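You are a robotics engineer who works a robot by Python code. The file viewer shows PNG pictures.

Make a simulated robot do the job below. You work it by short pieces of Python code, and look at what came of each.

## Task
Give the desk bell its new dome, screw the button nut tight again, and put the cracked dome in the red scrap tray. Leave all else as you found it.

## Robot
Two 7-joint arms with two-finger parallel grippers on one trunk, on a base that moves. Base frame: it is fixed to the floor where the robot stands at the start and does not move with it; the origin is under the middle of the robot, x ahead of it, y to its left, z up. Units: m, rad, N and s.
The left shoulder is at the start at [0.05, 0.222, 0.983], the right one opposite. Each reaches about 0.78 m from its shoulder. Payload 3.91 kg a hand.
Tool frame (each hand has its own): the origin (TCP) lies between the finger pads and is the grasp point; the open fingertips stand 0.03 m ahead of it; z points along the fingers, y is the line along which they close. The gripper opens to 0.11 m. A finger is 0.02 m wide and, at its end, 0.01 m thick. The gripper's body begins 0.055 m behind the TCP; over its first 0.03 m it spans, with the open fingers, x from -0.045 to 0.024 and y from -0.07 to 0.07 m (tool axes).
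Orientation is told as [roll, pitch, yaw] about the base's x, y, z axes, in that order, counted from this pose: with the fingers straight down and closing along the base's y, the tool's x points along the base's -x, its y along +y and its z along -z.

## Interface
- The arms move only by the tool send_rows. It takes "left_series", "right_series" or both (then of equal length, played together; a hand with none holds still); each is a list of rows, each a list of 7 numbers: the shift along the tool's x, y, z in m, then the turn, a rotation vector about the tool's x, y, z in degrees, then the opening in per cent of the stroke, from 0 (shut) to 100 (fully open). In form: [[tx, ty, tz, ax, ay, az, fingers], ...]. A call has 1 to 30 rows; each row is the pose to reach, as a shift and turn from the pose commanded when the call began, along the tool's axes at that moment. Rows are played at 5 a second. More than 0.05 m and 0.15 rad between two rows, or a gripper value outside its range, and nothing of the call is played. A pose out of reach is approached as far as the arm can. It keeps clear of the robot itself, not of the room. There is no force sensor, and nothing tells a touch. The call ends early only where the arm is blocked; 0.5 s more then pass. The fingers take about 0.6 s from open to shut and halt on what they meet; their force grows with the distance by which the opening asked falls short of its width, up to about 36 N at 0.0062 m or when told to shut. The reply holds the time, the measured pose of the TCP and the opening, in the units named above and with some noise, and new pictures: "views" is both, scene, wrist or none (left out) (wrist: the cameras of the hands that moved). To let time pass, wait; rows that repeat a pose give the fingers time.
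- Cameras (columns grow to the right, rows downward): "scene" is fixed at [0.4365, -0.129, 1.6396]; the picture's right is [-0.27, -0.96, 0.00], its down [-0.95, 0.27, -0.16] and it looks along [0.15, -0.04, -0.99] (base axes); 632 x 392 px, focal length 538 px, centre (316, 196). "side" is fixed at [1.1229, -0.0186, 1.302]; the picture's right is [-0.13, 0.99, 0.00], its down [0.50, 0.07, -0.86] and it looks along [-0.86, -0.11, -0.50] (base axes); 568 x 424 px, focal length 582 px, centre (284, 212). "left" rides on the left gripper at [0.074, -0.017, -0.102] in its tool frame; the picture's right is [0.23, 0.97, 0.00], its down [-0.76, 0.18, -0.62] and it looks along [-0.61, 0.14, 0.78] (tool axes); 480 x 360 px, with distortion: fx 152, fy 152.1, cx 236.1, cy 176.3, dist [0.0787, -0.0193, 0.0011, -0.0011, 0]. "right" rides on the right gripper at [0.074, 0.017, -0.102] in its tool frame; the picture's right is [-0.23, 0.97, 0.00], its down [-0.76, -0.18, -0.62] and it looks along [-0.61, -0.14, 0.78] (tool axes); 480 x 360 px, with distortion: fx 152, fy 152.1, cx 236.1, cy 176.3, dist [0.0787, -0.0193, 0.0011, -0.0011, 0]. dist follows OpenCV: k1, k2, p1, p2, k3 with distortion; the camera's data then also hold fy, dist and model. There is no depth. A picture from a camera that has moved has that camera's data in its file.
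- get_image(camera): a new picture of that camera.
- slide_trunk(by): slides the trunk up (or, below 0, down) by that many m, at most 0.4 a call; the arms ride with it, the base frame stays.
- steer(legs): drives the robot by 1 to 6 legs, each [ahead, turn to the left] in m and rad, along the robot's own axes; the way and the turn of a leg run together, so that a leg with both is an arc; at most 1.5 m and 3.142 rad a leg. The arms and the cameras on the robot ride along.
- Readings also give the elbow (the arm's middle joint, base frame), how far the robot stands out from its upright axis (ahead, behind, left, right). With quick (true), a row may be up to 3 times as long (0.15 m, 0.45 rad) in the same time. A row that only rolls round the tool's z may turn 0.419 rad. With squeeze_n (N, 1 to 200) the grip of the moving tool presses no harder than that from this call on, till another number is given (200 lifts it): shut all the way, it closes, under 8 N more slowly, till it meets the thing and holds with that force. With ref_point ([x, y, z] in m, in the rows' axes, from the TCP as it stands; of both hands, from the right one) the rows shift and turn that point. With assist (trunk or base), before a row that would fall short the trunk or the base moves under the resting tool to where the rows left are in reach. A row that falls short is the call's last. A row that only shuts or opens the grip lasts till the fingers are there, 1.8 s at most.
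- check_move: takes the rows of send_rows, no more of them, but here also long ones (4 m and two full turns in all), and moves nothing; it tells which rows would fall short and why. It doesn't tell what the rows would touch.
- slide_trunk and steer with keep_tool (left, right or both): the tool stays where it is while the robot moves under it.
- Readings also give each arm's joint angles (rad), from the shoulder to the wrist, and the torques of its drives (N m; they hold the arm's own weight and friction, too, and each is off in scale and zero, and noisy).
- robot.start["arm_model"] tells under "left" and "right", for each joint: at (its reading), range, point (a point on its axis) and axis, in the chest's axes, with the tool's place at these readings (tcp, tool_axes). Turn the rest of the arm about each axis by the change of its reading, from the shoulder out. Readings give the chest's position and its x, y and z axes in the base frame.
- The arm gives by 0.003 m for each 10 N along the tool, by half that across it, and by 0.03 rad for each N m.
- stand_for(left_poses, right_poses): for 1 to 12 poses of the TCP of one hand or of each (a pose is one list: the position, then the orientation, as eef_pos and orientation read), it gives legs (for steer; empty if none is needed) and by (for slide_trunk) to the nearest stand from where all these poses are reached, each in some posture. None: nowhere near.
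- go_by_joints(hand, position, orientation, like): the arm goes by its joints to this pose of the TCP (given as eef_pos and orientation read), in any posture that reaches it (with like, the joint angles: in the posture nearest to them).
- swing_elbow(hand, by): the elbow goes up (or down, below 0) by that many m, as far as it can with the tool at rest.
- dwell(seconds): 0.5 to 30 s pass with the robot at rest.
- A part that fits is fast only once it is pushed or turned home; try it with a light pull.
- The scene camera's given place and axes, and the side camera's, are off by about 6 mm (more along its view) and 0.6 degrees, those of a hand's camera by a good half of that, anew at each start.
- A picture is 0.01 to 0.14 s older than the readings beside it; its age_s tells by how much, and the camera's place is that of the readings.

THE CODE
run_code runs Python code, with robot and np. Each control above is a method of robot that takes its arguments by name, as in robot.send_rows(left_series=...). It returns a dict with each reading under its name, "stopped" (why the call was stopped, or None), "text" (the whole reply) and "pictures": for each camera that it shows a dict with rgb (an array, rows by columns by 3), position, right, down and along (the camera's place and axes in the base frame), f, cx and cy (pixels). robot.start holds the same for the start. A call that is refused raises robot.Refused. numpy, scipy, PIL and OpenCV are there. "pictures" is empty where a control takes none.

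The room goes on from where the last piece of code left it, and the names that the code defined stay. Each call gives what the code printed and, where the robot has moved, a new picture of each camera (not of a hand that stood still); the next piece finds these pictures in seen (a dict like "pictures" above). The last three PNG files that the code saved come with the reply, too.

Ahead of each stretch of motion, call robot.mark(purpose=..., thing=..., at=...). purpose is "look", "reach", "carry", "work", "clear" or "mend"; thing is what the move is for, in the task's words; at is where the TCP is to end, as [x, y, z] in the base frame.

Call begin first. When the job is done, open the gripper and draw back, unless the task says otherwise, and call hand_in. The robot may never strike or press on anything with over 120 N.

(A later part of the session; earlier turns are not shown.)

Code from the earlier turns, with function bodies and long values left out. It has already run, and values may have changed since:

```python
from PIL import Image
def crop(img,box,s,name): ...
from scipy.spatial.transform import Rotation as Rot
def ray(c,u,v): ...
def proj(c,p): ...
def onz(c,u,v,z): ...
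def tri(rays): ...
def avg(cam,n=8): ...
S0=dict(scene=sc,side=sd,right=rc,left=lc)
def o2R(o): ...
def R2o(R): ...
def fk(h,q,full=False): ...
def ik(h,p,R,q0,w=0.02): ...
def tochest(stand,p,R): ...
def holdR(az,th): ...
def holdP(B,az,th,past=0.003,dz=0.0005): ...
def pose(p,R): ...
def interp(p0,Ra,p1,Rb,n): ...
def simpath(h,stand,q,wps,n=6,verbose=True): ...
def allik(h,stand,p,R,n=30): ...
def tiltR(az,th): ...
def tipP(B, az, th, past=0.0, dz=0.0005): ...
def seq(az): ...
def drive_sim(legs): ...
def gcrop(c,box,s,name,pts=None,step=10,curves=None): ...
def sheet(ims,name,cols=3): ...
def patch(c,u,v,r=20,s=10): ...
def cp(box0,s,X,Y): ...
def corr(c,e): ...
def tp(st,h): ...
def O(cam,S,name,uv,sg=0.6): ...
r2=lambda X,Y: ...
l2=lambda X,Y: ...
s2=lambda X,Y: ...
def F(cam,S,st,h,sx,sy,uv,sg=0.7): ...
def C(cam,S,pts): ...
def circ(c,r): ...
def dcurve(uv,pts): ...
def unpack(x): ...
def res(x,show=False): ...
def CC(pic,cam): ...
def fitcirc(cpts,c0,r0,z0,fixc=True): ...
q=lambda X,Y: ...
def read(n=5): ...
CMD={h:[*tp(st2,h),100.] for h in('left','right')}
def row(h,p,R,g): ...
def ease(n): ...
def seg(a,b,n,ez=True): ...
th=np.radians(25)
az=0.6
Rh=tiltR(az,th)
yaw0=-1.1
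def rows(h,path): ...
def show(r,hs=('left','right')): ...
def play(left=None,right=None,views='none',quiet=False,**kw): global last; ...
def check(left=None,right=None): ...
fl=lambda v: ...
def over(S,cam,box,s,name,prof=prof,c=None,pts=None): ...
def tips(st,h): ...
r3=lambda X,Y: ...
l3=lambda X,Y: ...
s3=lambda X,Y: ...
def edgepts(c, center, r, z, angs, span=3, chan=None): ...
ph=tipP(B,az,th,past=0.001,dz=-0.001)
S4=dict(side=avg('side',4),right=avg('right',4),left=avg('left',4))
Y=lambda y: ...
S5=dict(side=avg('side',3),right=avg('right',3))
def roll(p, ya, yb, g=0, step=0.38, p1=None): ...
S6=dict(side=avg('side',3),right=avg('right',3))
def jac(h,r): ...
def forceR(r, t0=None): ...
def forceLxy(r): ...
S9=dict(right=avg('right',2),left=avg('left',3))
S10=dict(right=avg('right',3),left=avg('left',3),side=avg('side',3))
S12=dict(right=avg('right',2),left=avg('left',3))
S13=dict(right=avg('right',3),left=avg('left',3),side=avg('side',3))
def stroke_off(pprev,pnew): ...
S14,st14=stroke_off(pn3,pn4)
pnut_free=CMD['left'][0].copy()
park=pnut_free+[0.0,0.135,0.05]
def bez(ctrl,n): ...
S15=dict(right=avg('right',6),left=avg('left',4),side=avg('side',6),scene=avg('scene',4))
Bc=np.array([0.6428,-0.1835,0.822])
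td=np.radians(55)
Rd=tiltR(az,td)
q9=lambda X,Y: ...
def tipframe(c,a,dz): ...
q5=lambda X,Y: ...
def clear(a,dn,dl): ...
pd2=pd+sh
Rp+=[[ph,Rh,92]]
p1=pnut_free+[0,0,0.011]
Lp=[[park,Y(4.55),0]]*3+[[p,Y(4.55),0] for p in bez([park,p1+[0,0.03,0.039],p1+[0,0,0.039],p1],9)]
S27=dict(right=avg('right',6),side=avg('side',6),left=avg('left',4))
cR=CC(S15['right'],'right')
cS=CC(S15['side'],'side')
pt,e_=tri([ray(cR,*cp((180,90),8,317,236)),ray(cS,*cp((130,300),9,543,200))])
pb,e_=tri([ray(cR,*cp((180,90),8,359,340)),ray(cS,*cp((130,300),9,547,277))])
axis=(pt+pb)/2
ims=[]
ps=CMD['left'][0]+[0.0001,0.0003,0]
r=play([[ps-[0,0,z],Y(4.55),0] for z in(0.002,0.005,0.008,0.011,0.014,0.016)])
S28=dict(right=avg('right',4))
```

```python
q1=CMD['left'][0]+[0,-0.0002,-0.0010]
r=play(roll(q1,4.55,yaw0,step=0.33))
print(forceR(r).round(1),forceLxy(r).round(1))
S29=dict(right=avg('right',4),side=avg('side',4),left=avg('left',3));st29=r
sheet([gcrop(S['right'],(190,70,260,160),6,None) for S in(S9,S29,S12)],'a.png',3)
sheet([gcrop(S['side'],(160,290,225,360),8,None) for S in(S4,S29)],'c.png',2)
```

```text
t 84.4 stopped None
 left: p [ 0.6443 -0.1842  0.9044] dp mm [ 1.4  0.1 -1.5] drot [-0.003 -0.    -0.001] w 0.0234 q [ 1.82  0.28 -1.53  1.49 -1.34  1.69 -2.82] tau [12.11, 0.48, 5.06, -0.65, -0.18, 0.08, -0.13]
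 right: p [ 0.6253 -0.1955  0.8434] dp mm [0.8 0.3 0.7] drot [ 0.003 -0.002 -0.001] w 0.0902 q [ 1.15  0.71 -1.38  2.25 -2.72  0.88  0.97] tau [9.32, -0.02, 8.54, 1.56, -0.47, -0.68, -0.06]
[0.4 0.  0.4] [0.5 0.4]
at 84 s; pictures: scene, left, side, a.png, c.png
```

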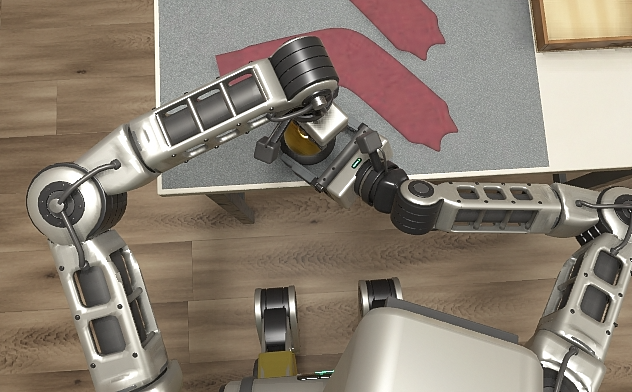

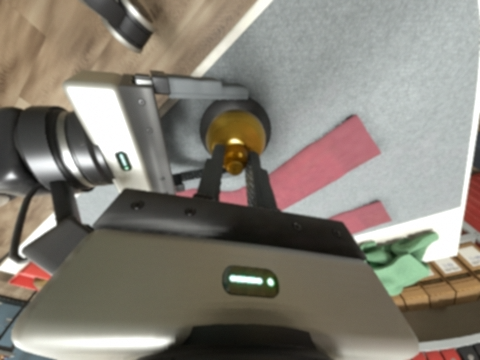

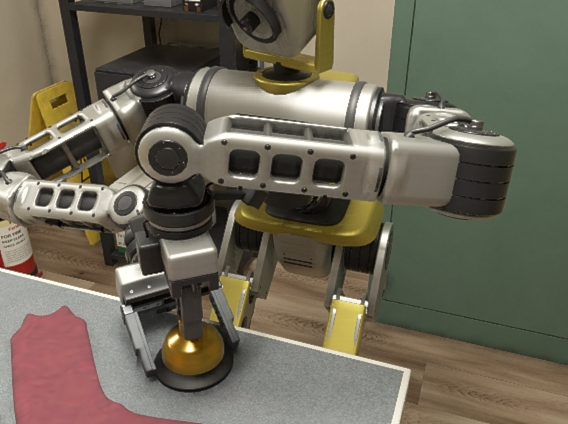

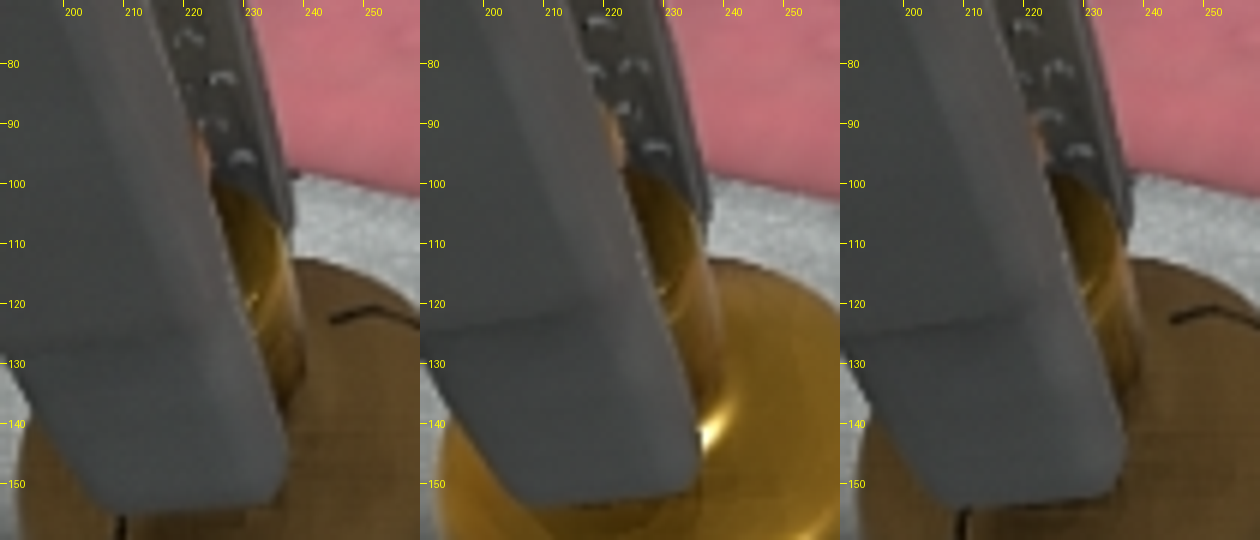

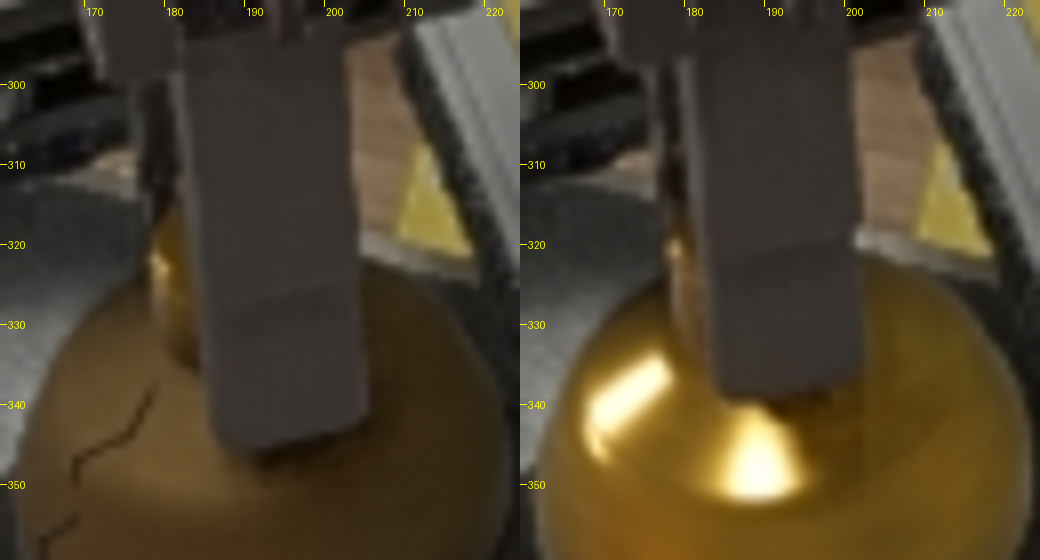

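```python
def rewind(pg):
    p=CMD['left'][0]
    path=[[pg,Y(yaw0),32],[pg,Y(yaw0+0.05),32]]+roll(pg,yaw0+0.05,4.55,g=32,step=0.41)+[[pg,Y(4.55),22],[pg,Y(4.55),0]]
    return play(path)
g2=np.array([q1[0]-0.0003,q1[1],0.9062])
r=rewind(g2)
S30=dict(right=avg('right',4));st30=r
sheet([gcrop(S['right'],(185,70,255,155),5,None) for S in(S6,S10,S30,S13)],'a.png',4)
def btn_top(S):
    im=S['right']['rgb'].astype(float)[70:100,209:214].mean(1);return np.round(im[:,0]-im[:,2]).astype(int)
for S in(S6,S10,S30,S13,S28): print(btn_top(S))
```

```text
t 89.7 stopped None
 left: p [ 0.6428 -0.1843  0.904 ] dp mm [ 0.2 -0.  -2.2] drot [-0.001  0.     0.005] w 0.023 q [ 2.26  0.15 -2.15  1.49 -0.82  1.27  2.62] tau [12.36, 1.8, 4.56, -2.28, 0.48, 0.35, -0.09]
 right: p [ 0.6253 -0.1955  0.8434] dp mm [0.8 0.3 0.7] drot [ 0.003 -0.002  0.001] w 0.0902 q [ 1.15  0.71 -1.38  2.26 -2.72  0.88  0.97] tau [8.89, 0.09, 8.24, 1.01, -0.55, -0.64, -0.03]
[14 17 24 32 37 42 46 49 52 54 56 56 57 58 58 57 57 58 62 68 74 79 83 86
 88 88 87 87 89 92]
[14 17 23 32 40 47 51 55 57 58 60 60 61 61 59 60 64 69 74 78 83 86 88 87
 86 87 89 91 93 96]
[13 13 15 21 30 39 46 50 54 56 58 59 60 60 60 61 64 69 74 77 81 83 83 83
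 84 86 88 91 94 97]
[10 12 19 31 40 46 50 53 54 56 57 58 57 55 58 64 69 73 77 80 81 80 80 82
 85 88 89 90 93 98]
[ 7  7 12 21 32 40 46 49 52 54 55 54 54 55 60 65 70 74 76 78 77 77 79 82
 86 89 92 95 98 99]
at 90 s; pictures: scene, left, side, a.png
```

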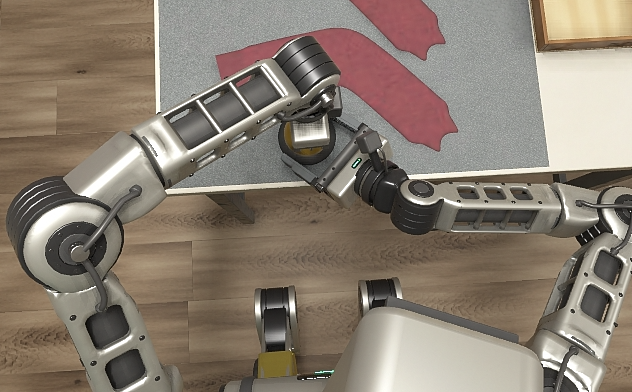

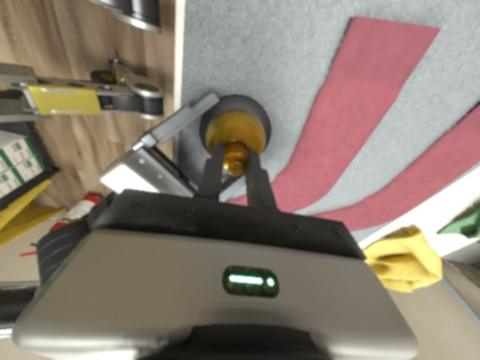

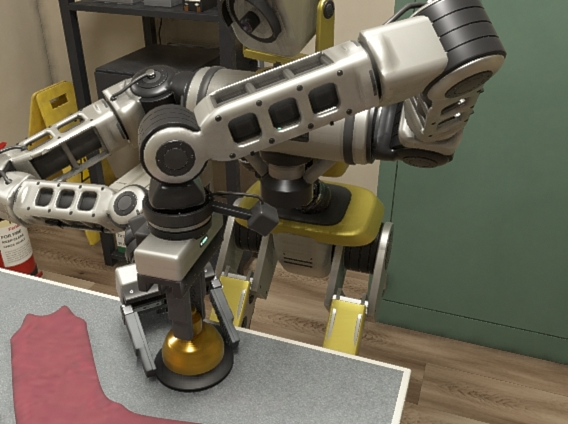

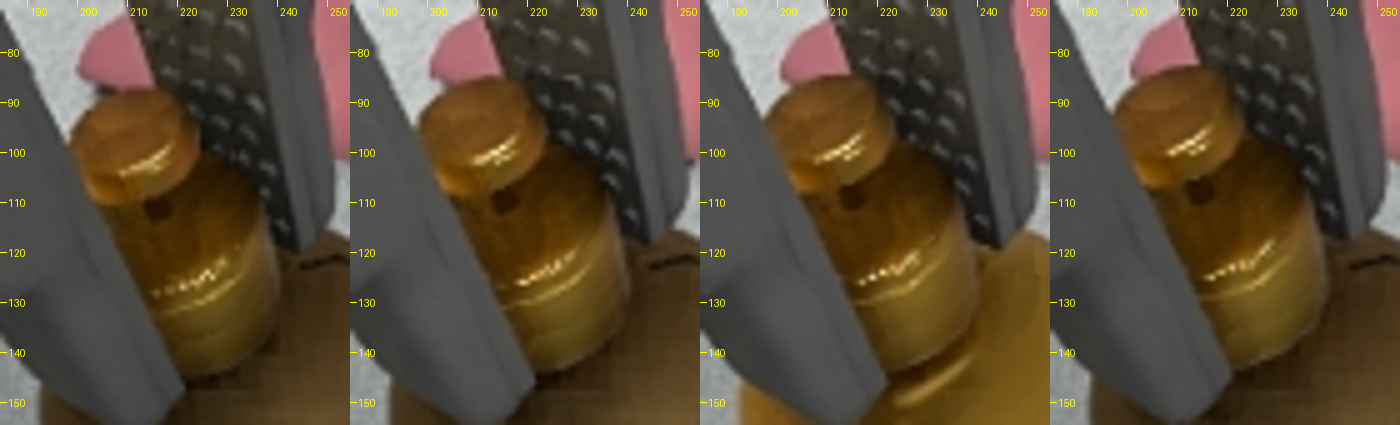

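```python
g2b=g2+[0.0005,0.0002,-0.001]
yaw0=-1.2
r=play(roll(g2b,4.55,yaw0,step=0.41))
print(forceR(r).round(1),forceLxy(r).round(1))
g3=g2+[0.0005,0.0002,-0.0011]
YT=4.75
def rewind(pg,yt):
    path=[[pg,Y(yaw0),32],[pg,Y(yaw0+0.05),32]]+roll(pg,yaw0+0.05,yt,g=32,step=0.41)+[[pg,Y(yt),22],[pg,Y(yt),0]]
    check(path);return play(path)
if abs(r['left_joint torques'][6]+0.09)<0.15:
    r=rewind(g3,YT)
S31=dict(right=avg('right',4));st31=r
sheet([gcrop(S['right'],(185,70,255,155),5,None) for S in(S5,S31,S6,S10)],'a.png',4)
for S in(S6,S31): print(btn_top(S))
```

```text
t 93.5 stopped None
 left: p [ 0.643  -0.1831  0.9025] dp mm [-0.1  1.  -2.7] drot [-0.005 -0.002  0.003] w 0.023 q [ 1.8   0.28 -1.52  1.49 -1.36  1.7  -2.91] tau [13.47, 0.18, 5.9, -0.46, 0.51, 0.29, -0.12]
 right: p [ 0.6253 -0.1956  0.8434] dp mm [0.8 0.2 0.7] drot [ 0.003 -0.002 -0.001] w 0.0902 q [ 1.16  0.71 -1.38  2.26 -2.72  0.88  0.97] tau [9.02, -0.29, 8.18, 1.07, -0.38, -0.35, -0.03]
[ 1.4  0.1 -1.2] [-3.2  1. ]
every row is in reach
t 98.7 stopped None
 left: p [ 0.6427 -0.1831  0.9029] dp mm [-0.4  1.  -2.2] drot [ 0.001 -0.005 -0.005] w 0.0241 q [ 2.28  0.14 -2.18  1.49 -0.8   1.26  2.8 ] tau [12.69, 2.35, 4.12, -3.27, -0.06, 0.01, -0.08]
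 right: p [ 0.6253 -0.1956  0.8434] dp mm [0.8 0.2 0.7] drot [ 0.003 -0.002 -0.001] w 0.0902 q [ 1.15  0.71 -1.38  2.25 -2.72  0.88  0.97] tau [9.14, -0.27, 8.38, 1.32, -0.39, -0.68, -0.12]
[14 17 24 32 37 42 46 49 52 54 56 56 57 58 58 57 57 58 62 68 74 79 83 86
 88 88 87 87 89 92]
[11 12 13 13 12 11 10 11 13 16 16 17 18 20 23 28 37 48 57 63 67 71 73 75
 74 74 75 76 78 79]
at 99 s; pictures: scene, left, side, a.png
```

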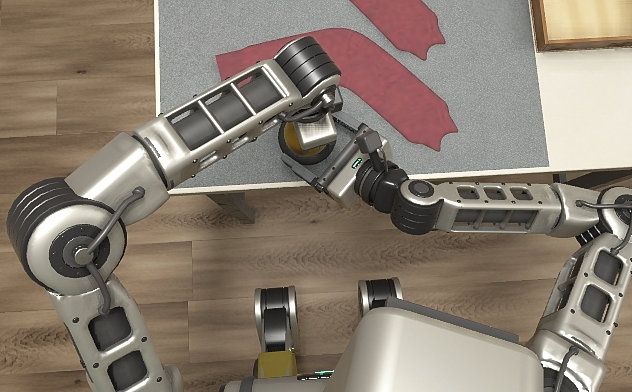

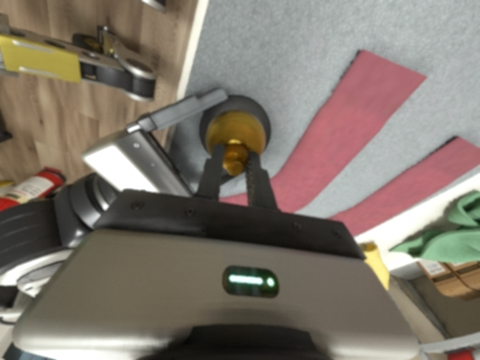

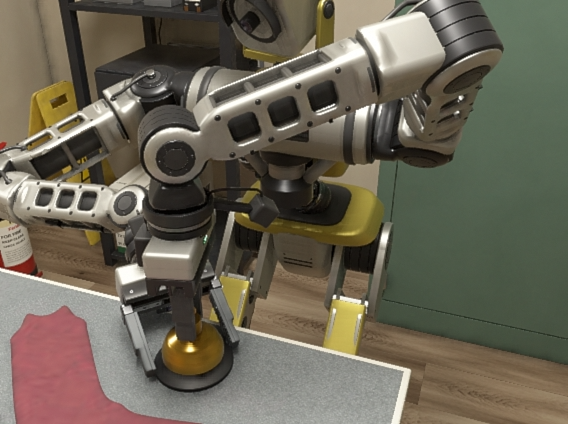

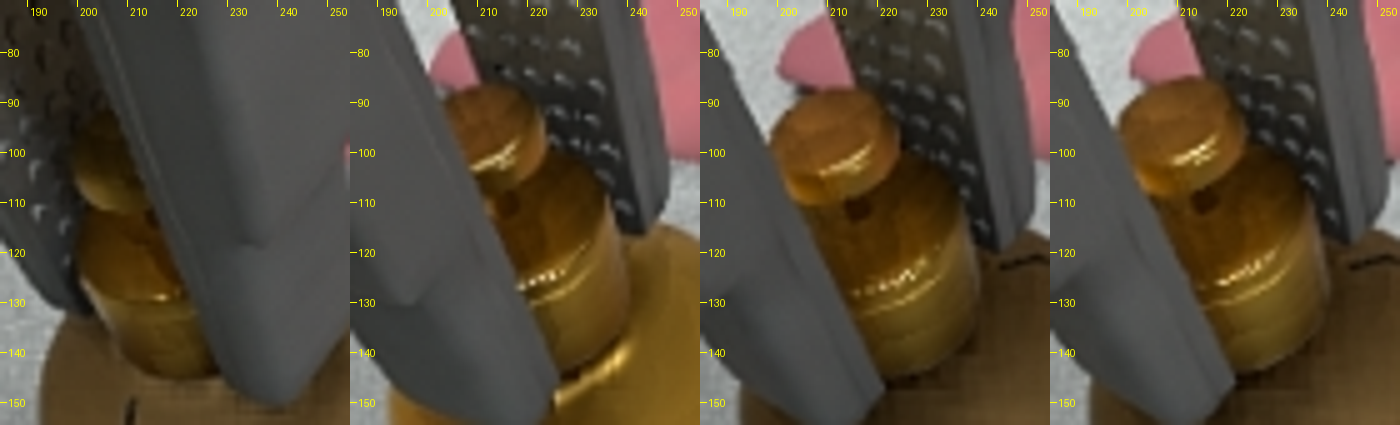

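```python
g3b=g3+[0,0,-0.001]
r=play(roll(g3b,YT,yaw0,step=0.38))
print(forceR(r).round(1),forceLxy(r).round(1))
S32=dict(right=avg('right',4),side=avg('side',4));st32=r
sheet([gcrop(S['right'],(190,70,260,160),6,None) for S in(S4,S32,S9)],'a.png',3)
```

```text
t 102.7 stopped None
 left: p [ 0.6443 -0.1834  0.903 ] dp mm [ 1.2  0.7 -1.1] drot [-0.004 -0.001 -0.001] w 0.0241 q [ 1.78  0.28 -1.5   1.49 -1.38  1.71 -2.91] tau [13.42, 0.69, 5.84, -0.89, -0.25, 0.12, -0.12]
 right: p [ 0.6253 -0.1956  0.8434] dp mm [0.8 0.2 0.7] drot [ 0.003 -0.002 -0.001] w 0.0902 q [ 1.15  0.71 -1.38  2.25 -2.72  0.88  0.97] tau [8.94, -0.02, 8.62, 1.6, -0.39, -0.7, -0.08]
[0.2 0.1 0.2] [0.9 0.7]
at 103 s; pictures: scene, left, side, a.png
```

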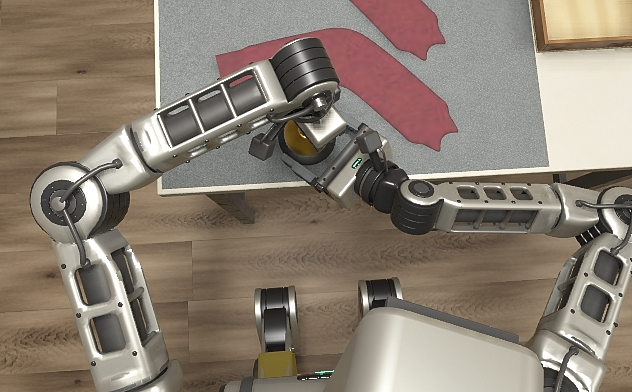

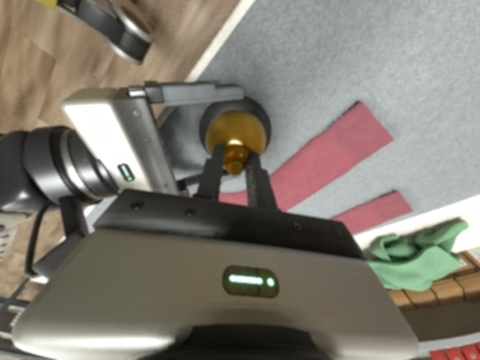

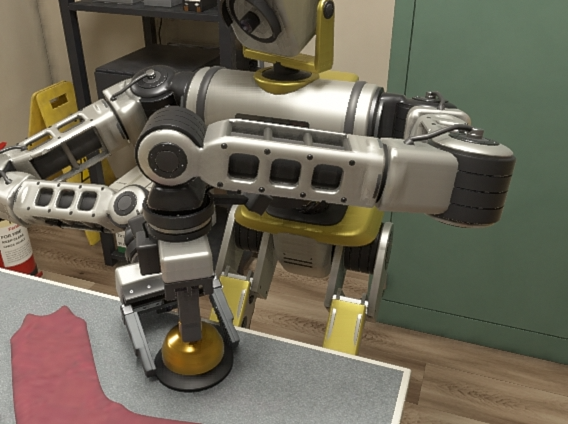

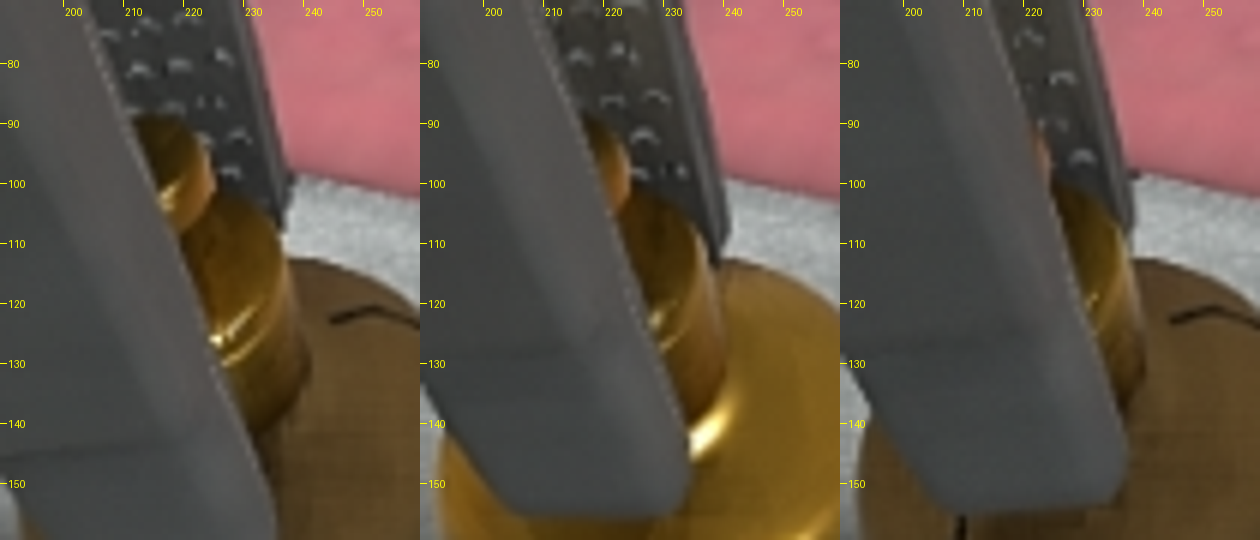

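```python
g4=g3+[-0.0002,0,-0.0011];y=3.0
r=rewind(g4,y)
def turn(dy,n):
    global y
    ys=y-dy*np.arange(1,n+1)/n;y=ys[-1]
    r=play([[g4+[0,0,-0.0003],Y(a),0] for a in ys],quiet=True)
    e=Rot.from_matrix(tp(r,'left')[1]@CMD['left'][1].T).as_rotvec()
    print('yaw %.2f'%y,'tau7',r['left_joint torques'][6],'lag %.3f'%e[2],'w',r['left_gripper_width'],r['right_gripper_width'],'tauR',r['right_joint torques'],r['stopped'])
    return r
r=turn(0.75,5)
for i in range(4):
    if r['left_joint torques'][6]<-0.22 or r['left_joint torques'][6]>0.05 or r['stopped']: break
    r=turn(0.55,4)
S33=dict(right=avg('right',4),side=avg('side',4));st33=r
sheet([gcrop(S['right'],(180,70,290,220),5,None) for S in(S5,S33)],'a.png',2)
sheet([gcrop(S['side'],(150,290,235,400),7,None) for S in(S0,S33)],'c.png',2)
```

```text
every row is in reach
t 107.3 stopped None
 left: p [ 0.6423 -0.1816  0.9027] dp mm [-0.6  2.5 -1.3] drot [ 0.001  0.001 -0.001] w 0.0232 q [ 2.08  0.24 -1.89  1.49 -1.06  1.44  1.19] tau [13.36, 1.68, 5.37, -2.14, -0.07, -0.11, -0.09]
 right: p [ 0.6253 -0.1956  0.8434] dp mm [0.8 0.2 0.7] drot [ 0.003 -0.002 -0.001] w 0.0902 q [ 1.15  0.71 -1.38  2.26 -2.72  0.88  0.97] tau [9.09, -0.36, 8.51, 1.36, -0.41, -0.61, -0.05]
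yaw 2.25 tau7 -0.15 lag -0.005 w 0.0232 0.0902 tauR [9.1, -0.95, 8.07, 1.54, -0.34, -0.7, -0.1] None
yaw 1.70 tau7 -0.12 lag 0.000 w 0.0232 0.0902 tauR [8.97, -0.54, 7.93, 1.56, -0.4, -0.82, -0.12] None
yaw 1.15 tau7 -0.31 lag 0.003 w 0.0232 0.0902 tauR [9.15, -0.76, 7.94, 1.61, -0.26, -0.73, -0.23] None
at 111 s; pictures: scene, left, side, a.png, c.png
```

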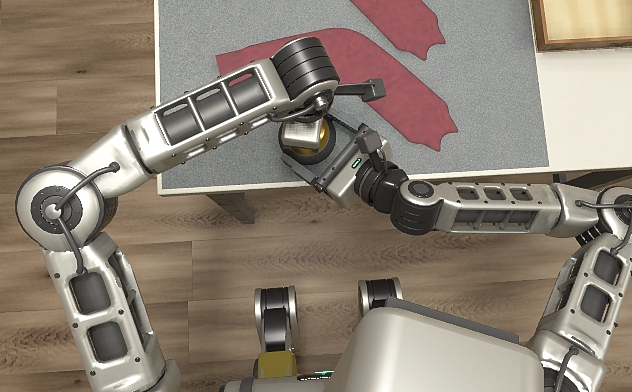

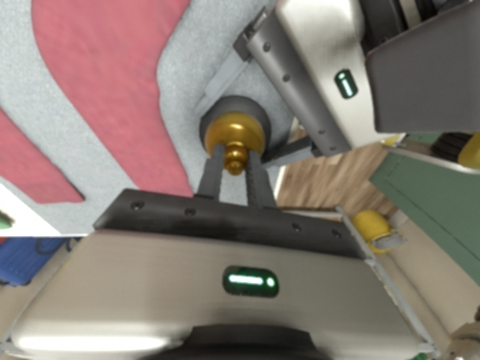

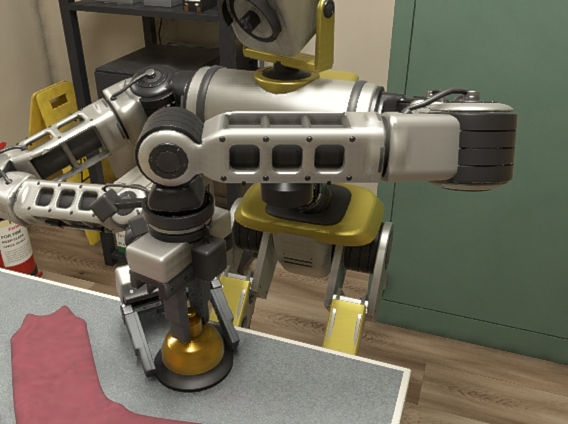

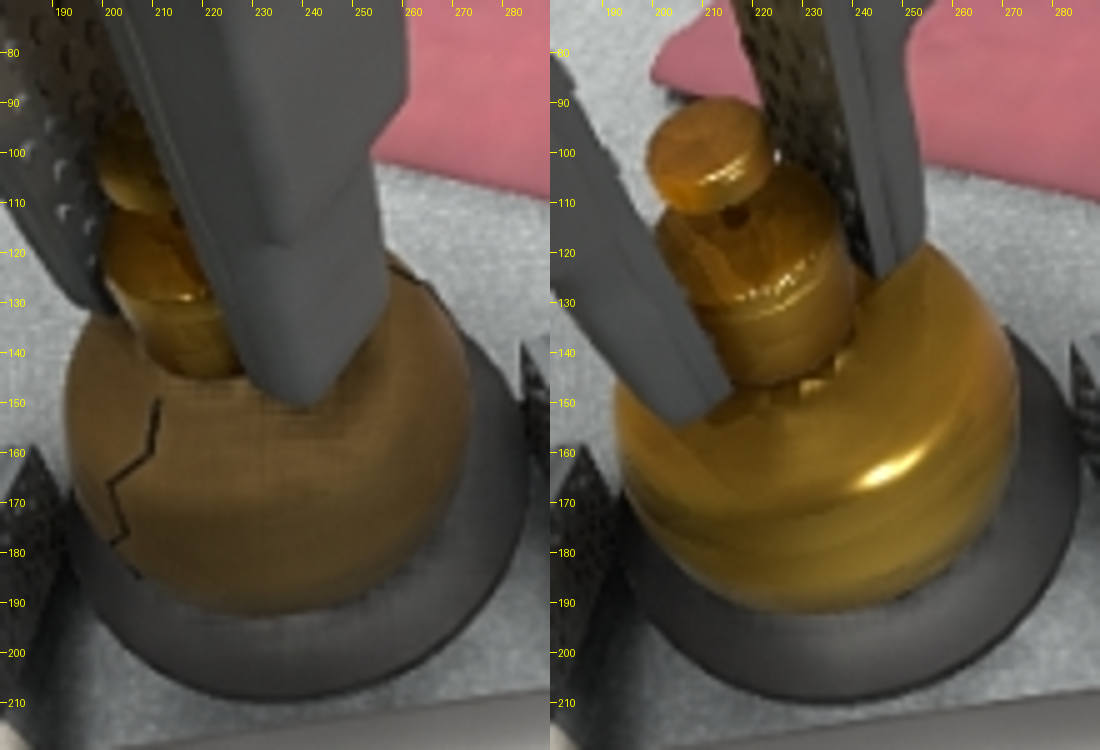

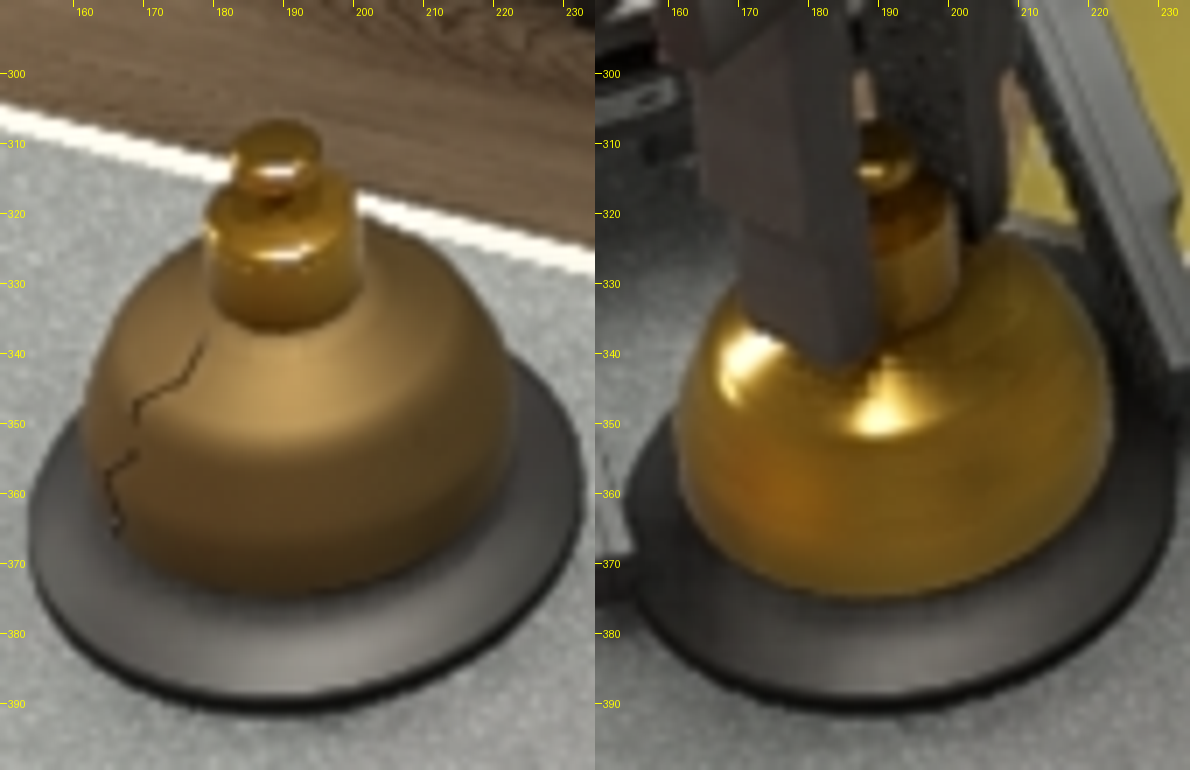

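```python
prev=-0.31
for i in range(3):
    r=turn(0.18,2);t7=r['left_joint torques'][6]
    if t7<-0.7 or t7>prev-0.04 or r['stopped']: break
    prev=t7
show(r)
S34=dict(right=avg('right',4),side=avg('side',4),left=avg('left',3));st34=r
sheet([gcrop(S['right'],(180,70,290,220),5,None) for S in(S33,S34)],'a.png',2)
```

```text
yaw 0.97 tau7 -0.38 lag 0.010 w 0.0233 0.0902 tauR [9.34, -0.67, 8.07, 1.36, -0.26, -0.78, -0.22] None
yaw 0.79 tau7 -0.37 lag 0.007 w 0.024 0.0902 tauR [8.8, -0.24, 8.64, 1.59, -0.51, -0.99, -0.18] None
t 112.5 stopped None
 left: p [ 0.6437 -0.1833  0.9021] dp mm [ 0.8  0.8 -1.6] drot [ 0.001 -0.004  0.007] w 0.024 q [ 1.91  0.28 -1.66  1.49 -1.25  1.6  -0.94] tau [13.01, 1.3, 6.1, -1.01, -0.15, -0.11, -0.37]
 right: p [ 0.6254 -0.1958  0.8434] dp mm [ 0.9 -0.   0.7] drot [ 0.003 -0.002 -0.012] w 0.0902 q [ 1.15  0.7  -1.37  2.26 -2.73  0.89  0.98] tau [8.8, -0.24, 8.64, 1.59, -0.51, -0.99, -0.18]
at 113 s; pictures: scene, left, side, a.png
```

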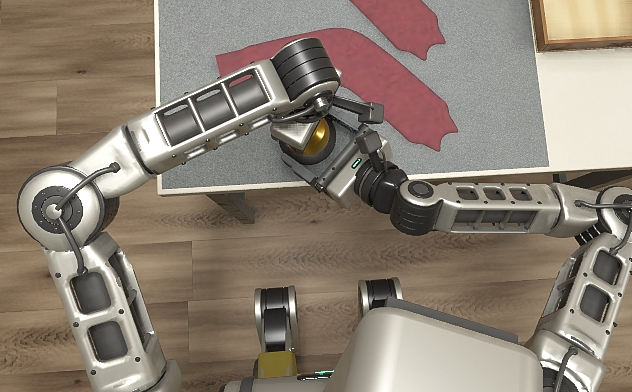

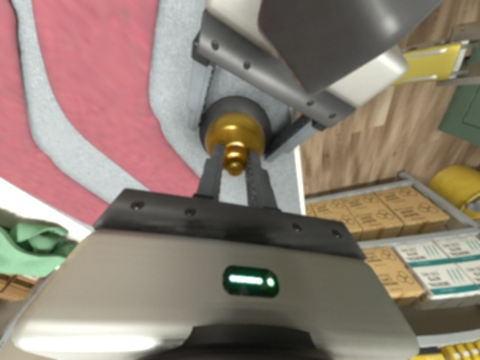

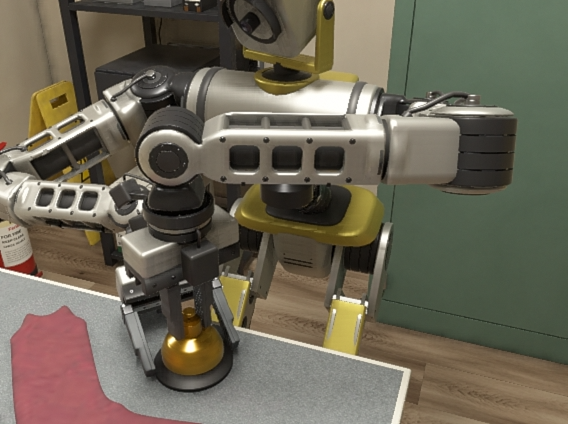

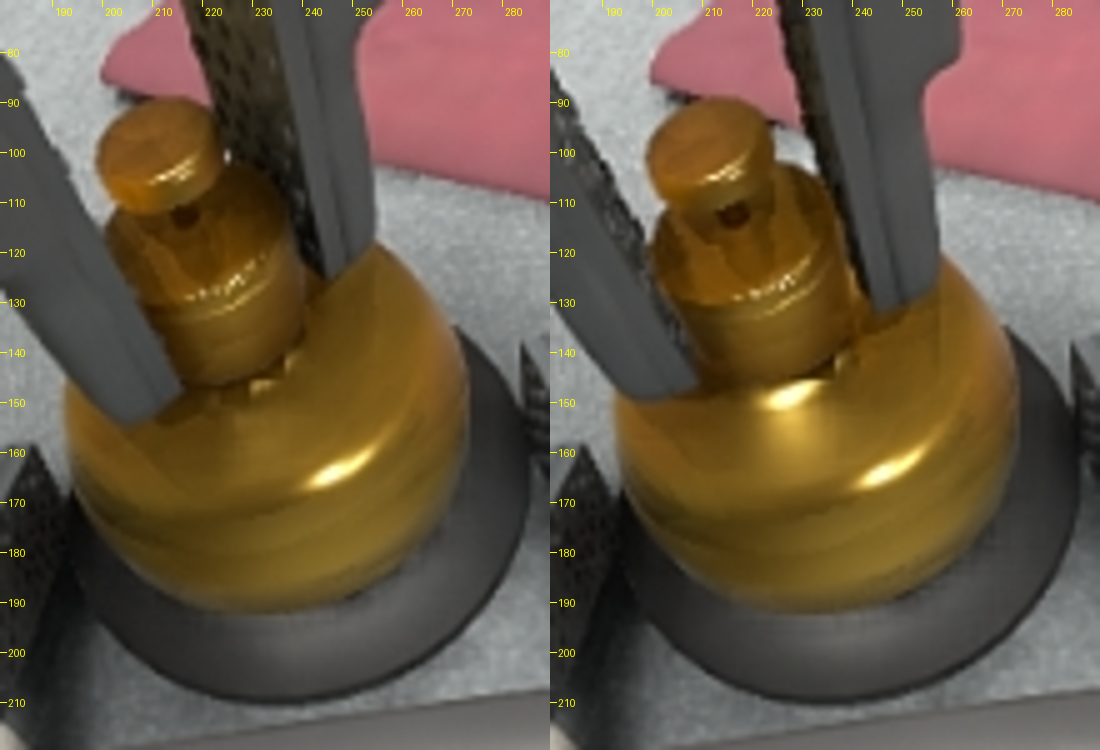

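```python
r=turn(0.3,3);show(r)
S35=dict(right=avg('right',4),side=avg('side',4));st35=r
sheet([gcrop(S['side'],(165,295,215,345),9,None) for S in(S0,S34,S35)],'c.png',3)
sheet([gcrop(S['right'],(190,80,250,155),7,None) for S in(S4,S34,S35)],'a.png',3)
```

```text
yaw 0.49 tau7 -0.19 lag 0.001 w 0.0237 0.0902 tauR [9.14, -0.11, 8.2, 1.44, -0.38, -0.99, -0.22] None
t 113.5 stopped None
 left: p [ 0.6435 -0.1833  0.9021] dp mm [ 0.6  0.8 -1.6] drot [ 0.001 -0.003  0.001] w 0.0237 q [ 1.88  0.28 -1.63  1.49 -1.28  1.62 -1.24] tau [13.11, 1.34, 5.93, -1.32, -0.16, 0.05, -0.19]
 right: p [ 0.6254 -0.1958  0.8434] dp mm [ 0.9 -0.   0.7] drot [ 0.003 -0.002 -0.012] w 0.0902 q [ 1.15  0.7  -1.37  2.26 -2.73  0.89  0.98] tau [9.14, -0.11, 8.2, 1.44, -0.38, -0.99, -0.22]
at 113 s; pictures: scene, left, side, c.png, a.png
```

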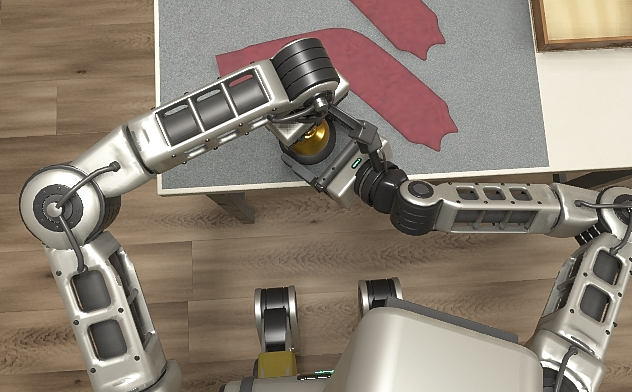

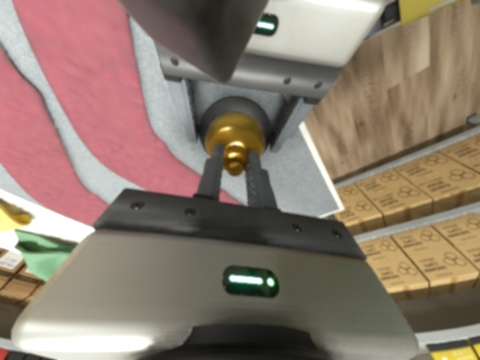

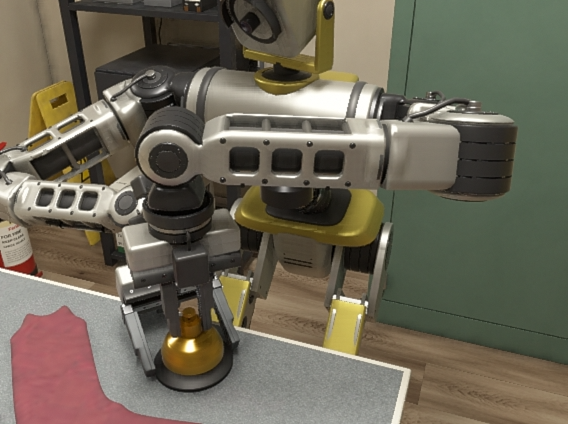

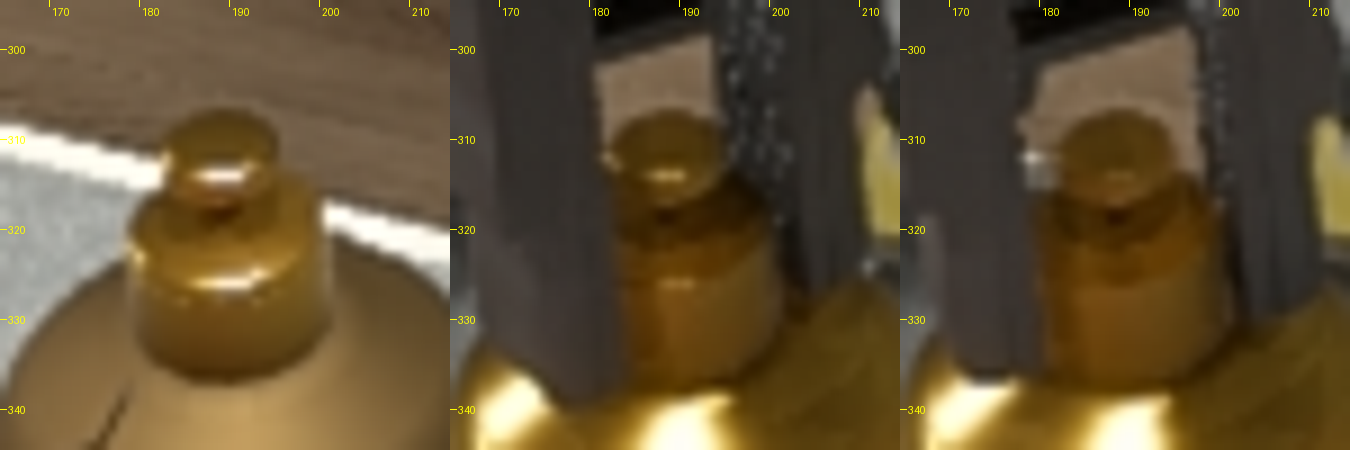

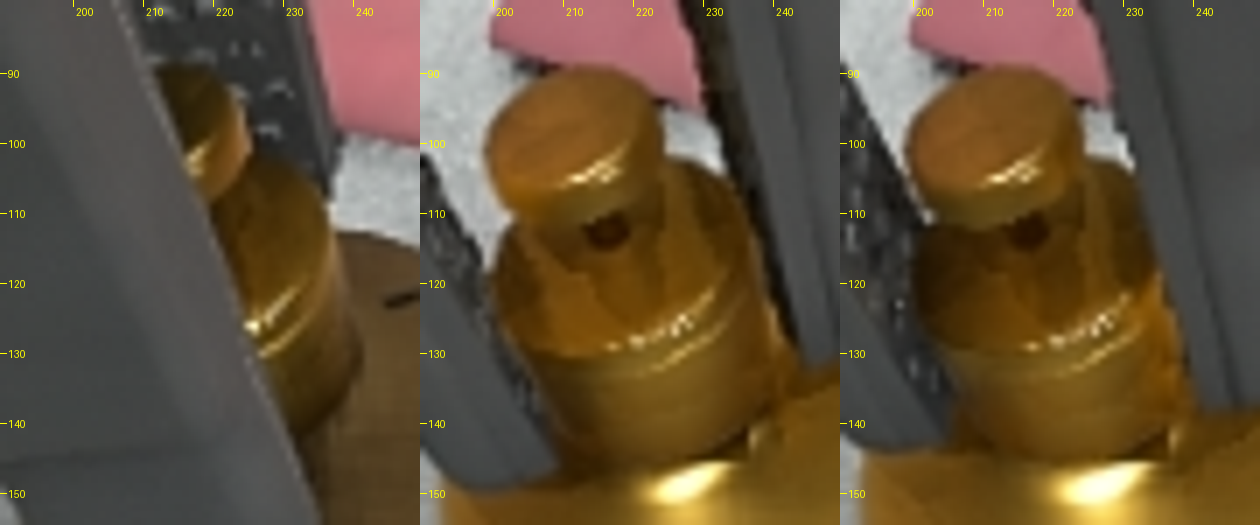

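```python
pl=CMD['left'][0].copy();Rl=CMD['left'][1]
endL=pl+[-0.06,0.13,0.11]
d_=np.array([np.cos(az),np.sin(az),0])
endR=ph-0.075*d_+[0,-0.07,0.12]
robot.mark(purpose='clear',thing='the finished desk bell',at=fl(endL))
r=play([[pl,Rl,40]],[[ph,Rh,0]],quiet=True)
cl=bez([pl,pl+[0,0,0.08],pl+[0,0.02,0.11],endL],11)
Lp=[[p,Rl,40+60*np.clip((i-2)/6,0,1)] for i,p in enumerate(cl)]
cr=bez([ph,ph+[0,0,0.02]-0.02*d_,ph-0.075*d_+[0,0,0.06],endR],9)
Rp=[[ph,Rh,100],[ph,Rh,100],[ph+[0,0,0.002],Rh,100]]+[[p,tiltR(az-0.25*s,th+0.25*s),100] for p,s in zip(cr,ease(9)**2)]
if check(Lp,Rp): r=play(Lp,Rp)
S36=dict(right=avg('right',3),side=avg('side',4),scene=avg('scene',3),left=avg('left',2))
sheet([gcrop(S['side'],(140,295,245,400),6,None) for S in(S0,S36)],'c.png',2)
sheet([Image.fromarray(S['scene']['rgb']) for S in(S0,S36)],'a.png',2)
```

```text
every row is in reach
t 117.0 stopped None
 left: p [ 0.5833 -0.0526  1.0113] dp mm [ 0.4  1.5 -2.4] drot [-0.004  0.    -0.001] w 0.1101 q [ 2.12  0.68 -1.5   1.83 -1.03  1.84 -1.21] tau [10.11, -1.37, 5.04, -2.51, -0.09, -0.02, -0.09]
 right: p [ 0.5632 -0.3092  0.9631] dp mm [ 0.6 -1.1  0.4] drot [ 0.001  0.004 -0.001] w 0.1098 q [ 1.58  1.01 -1.13  2.44 -1.91  1.3   0.92] tau [7.55, -1.34, 6.72, -1.79, -0.44, -0.58, -0.01]
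at 117 s; pictures: scene, right, left, side, c.png, a.png
```

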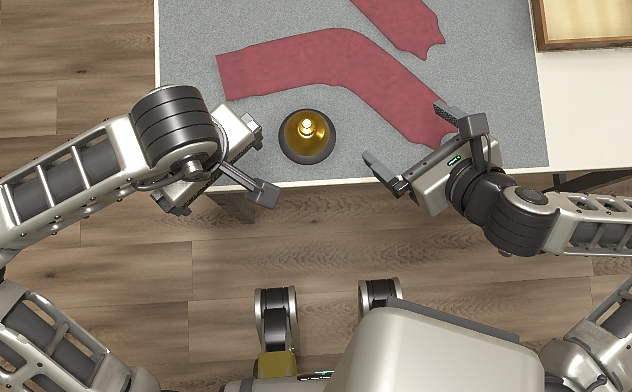

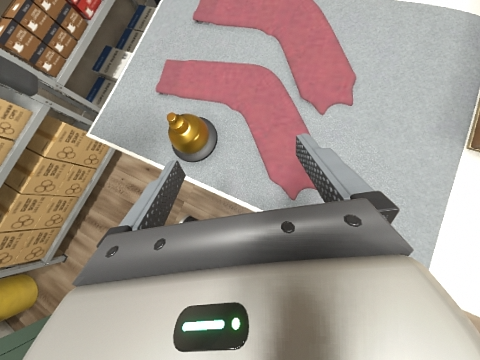

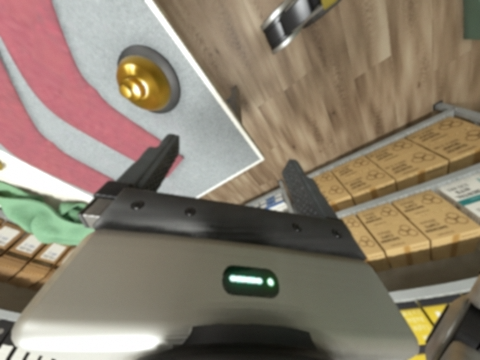

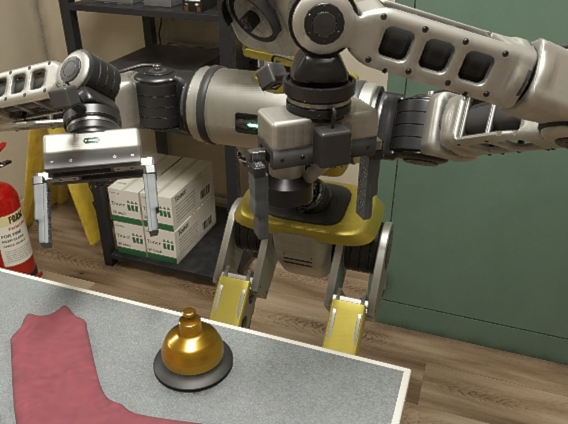

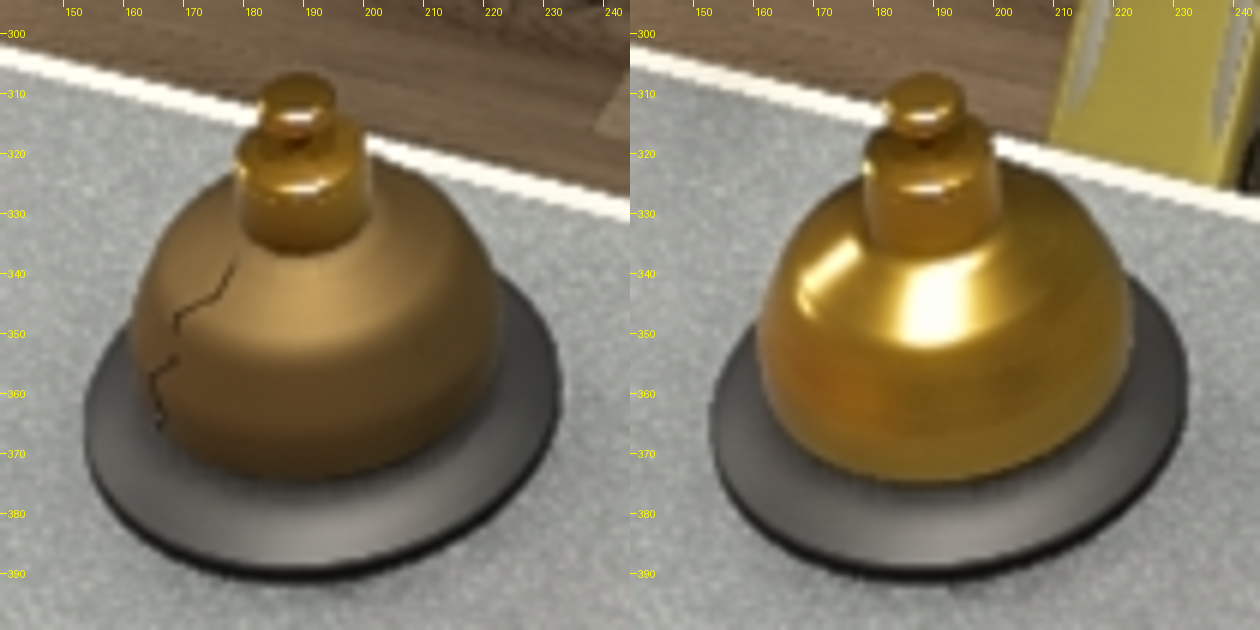

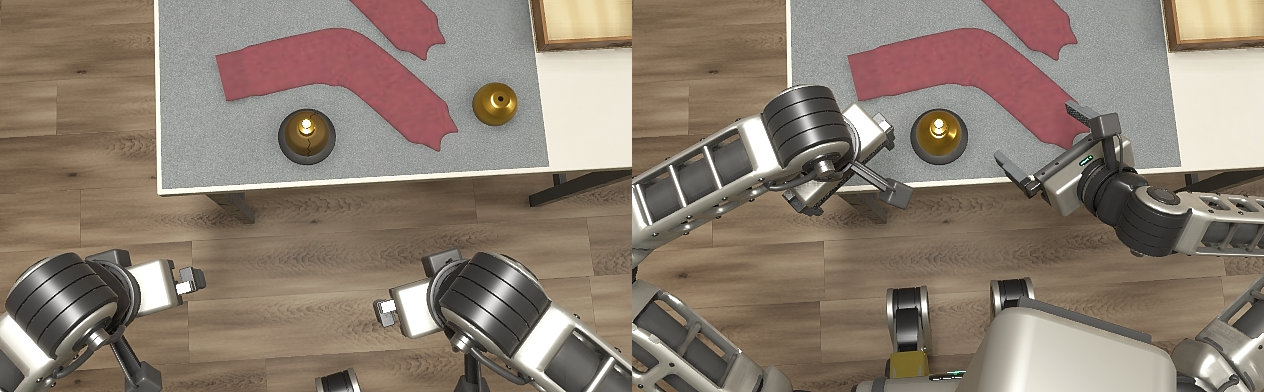

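Request:
hand_in()

```text
Handed in.
```

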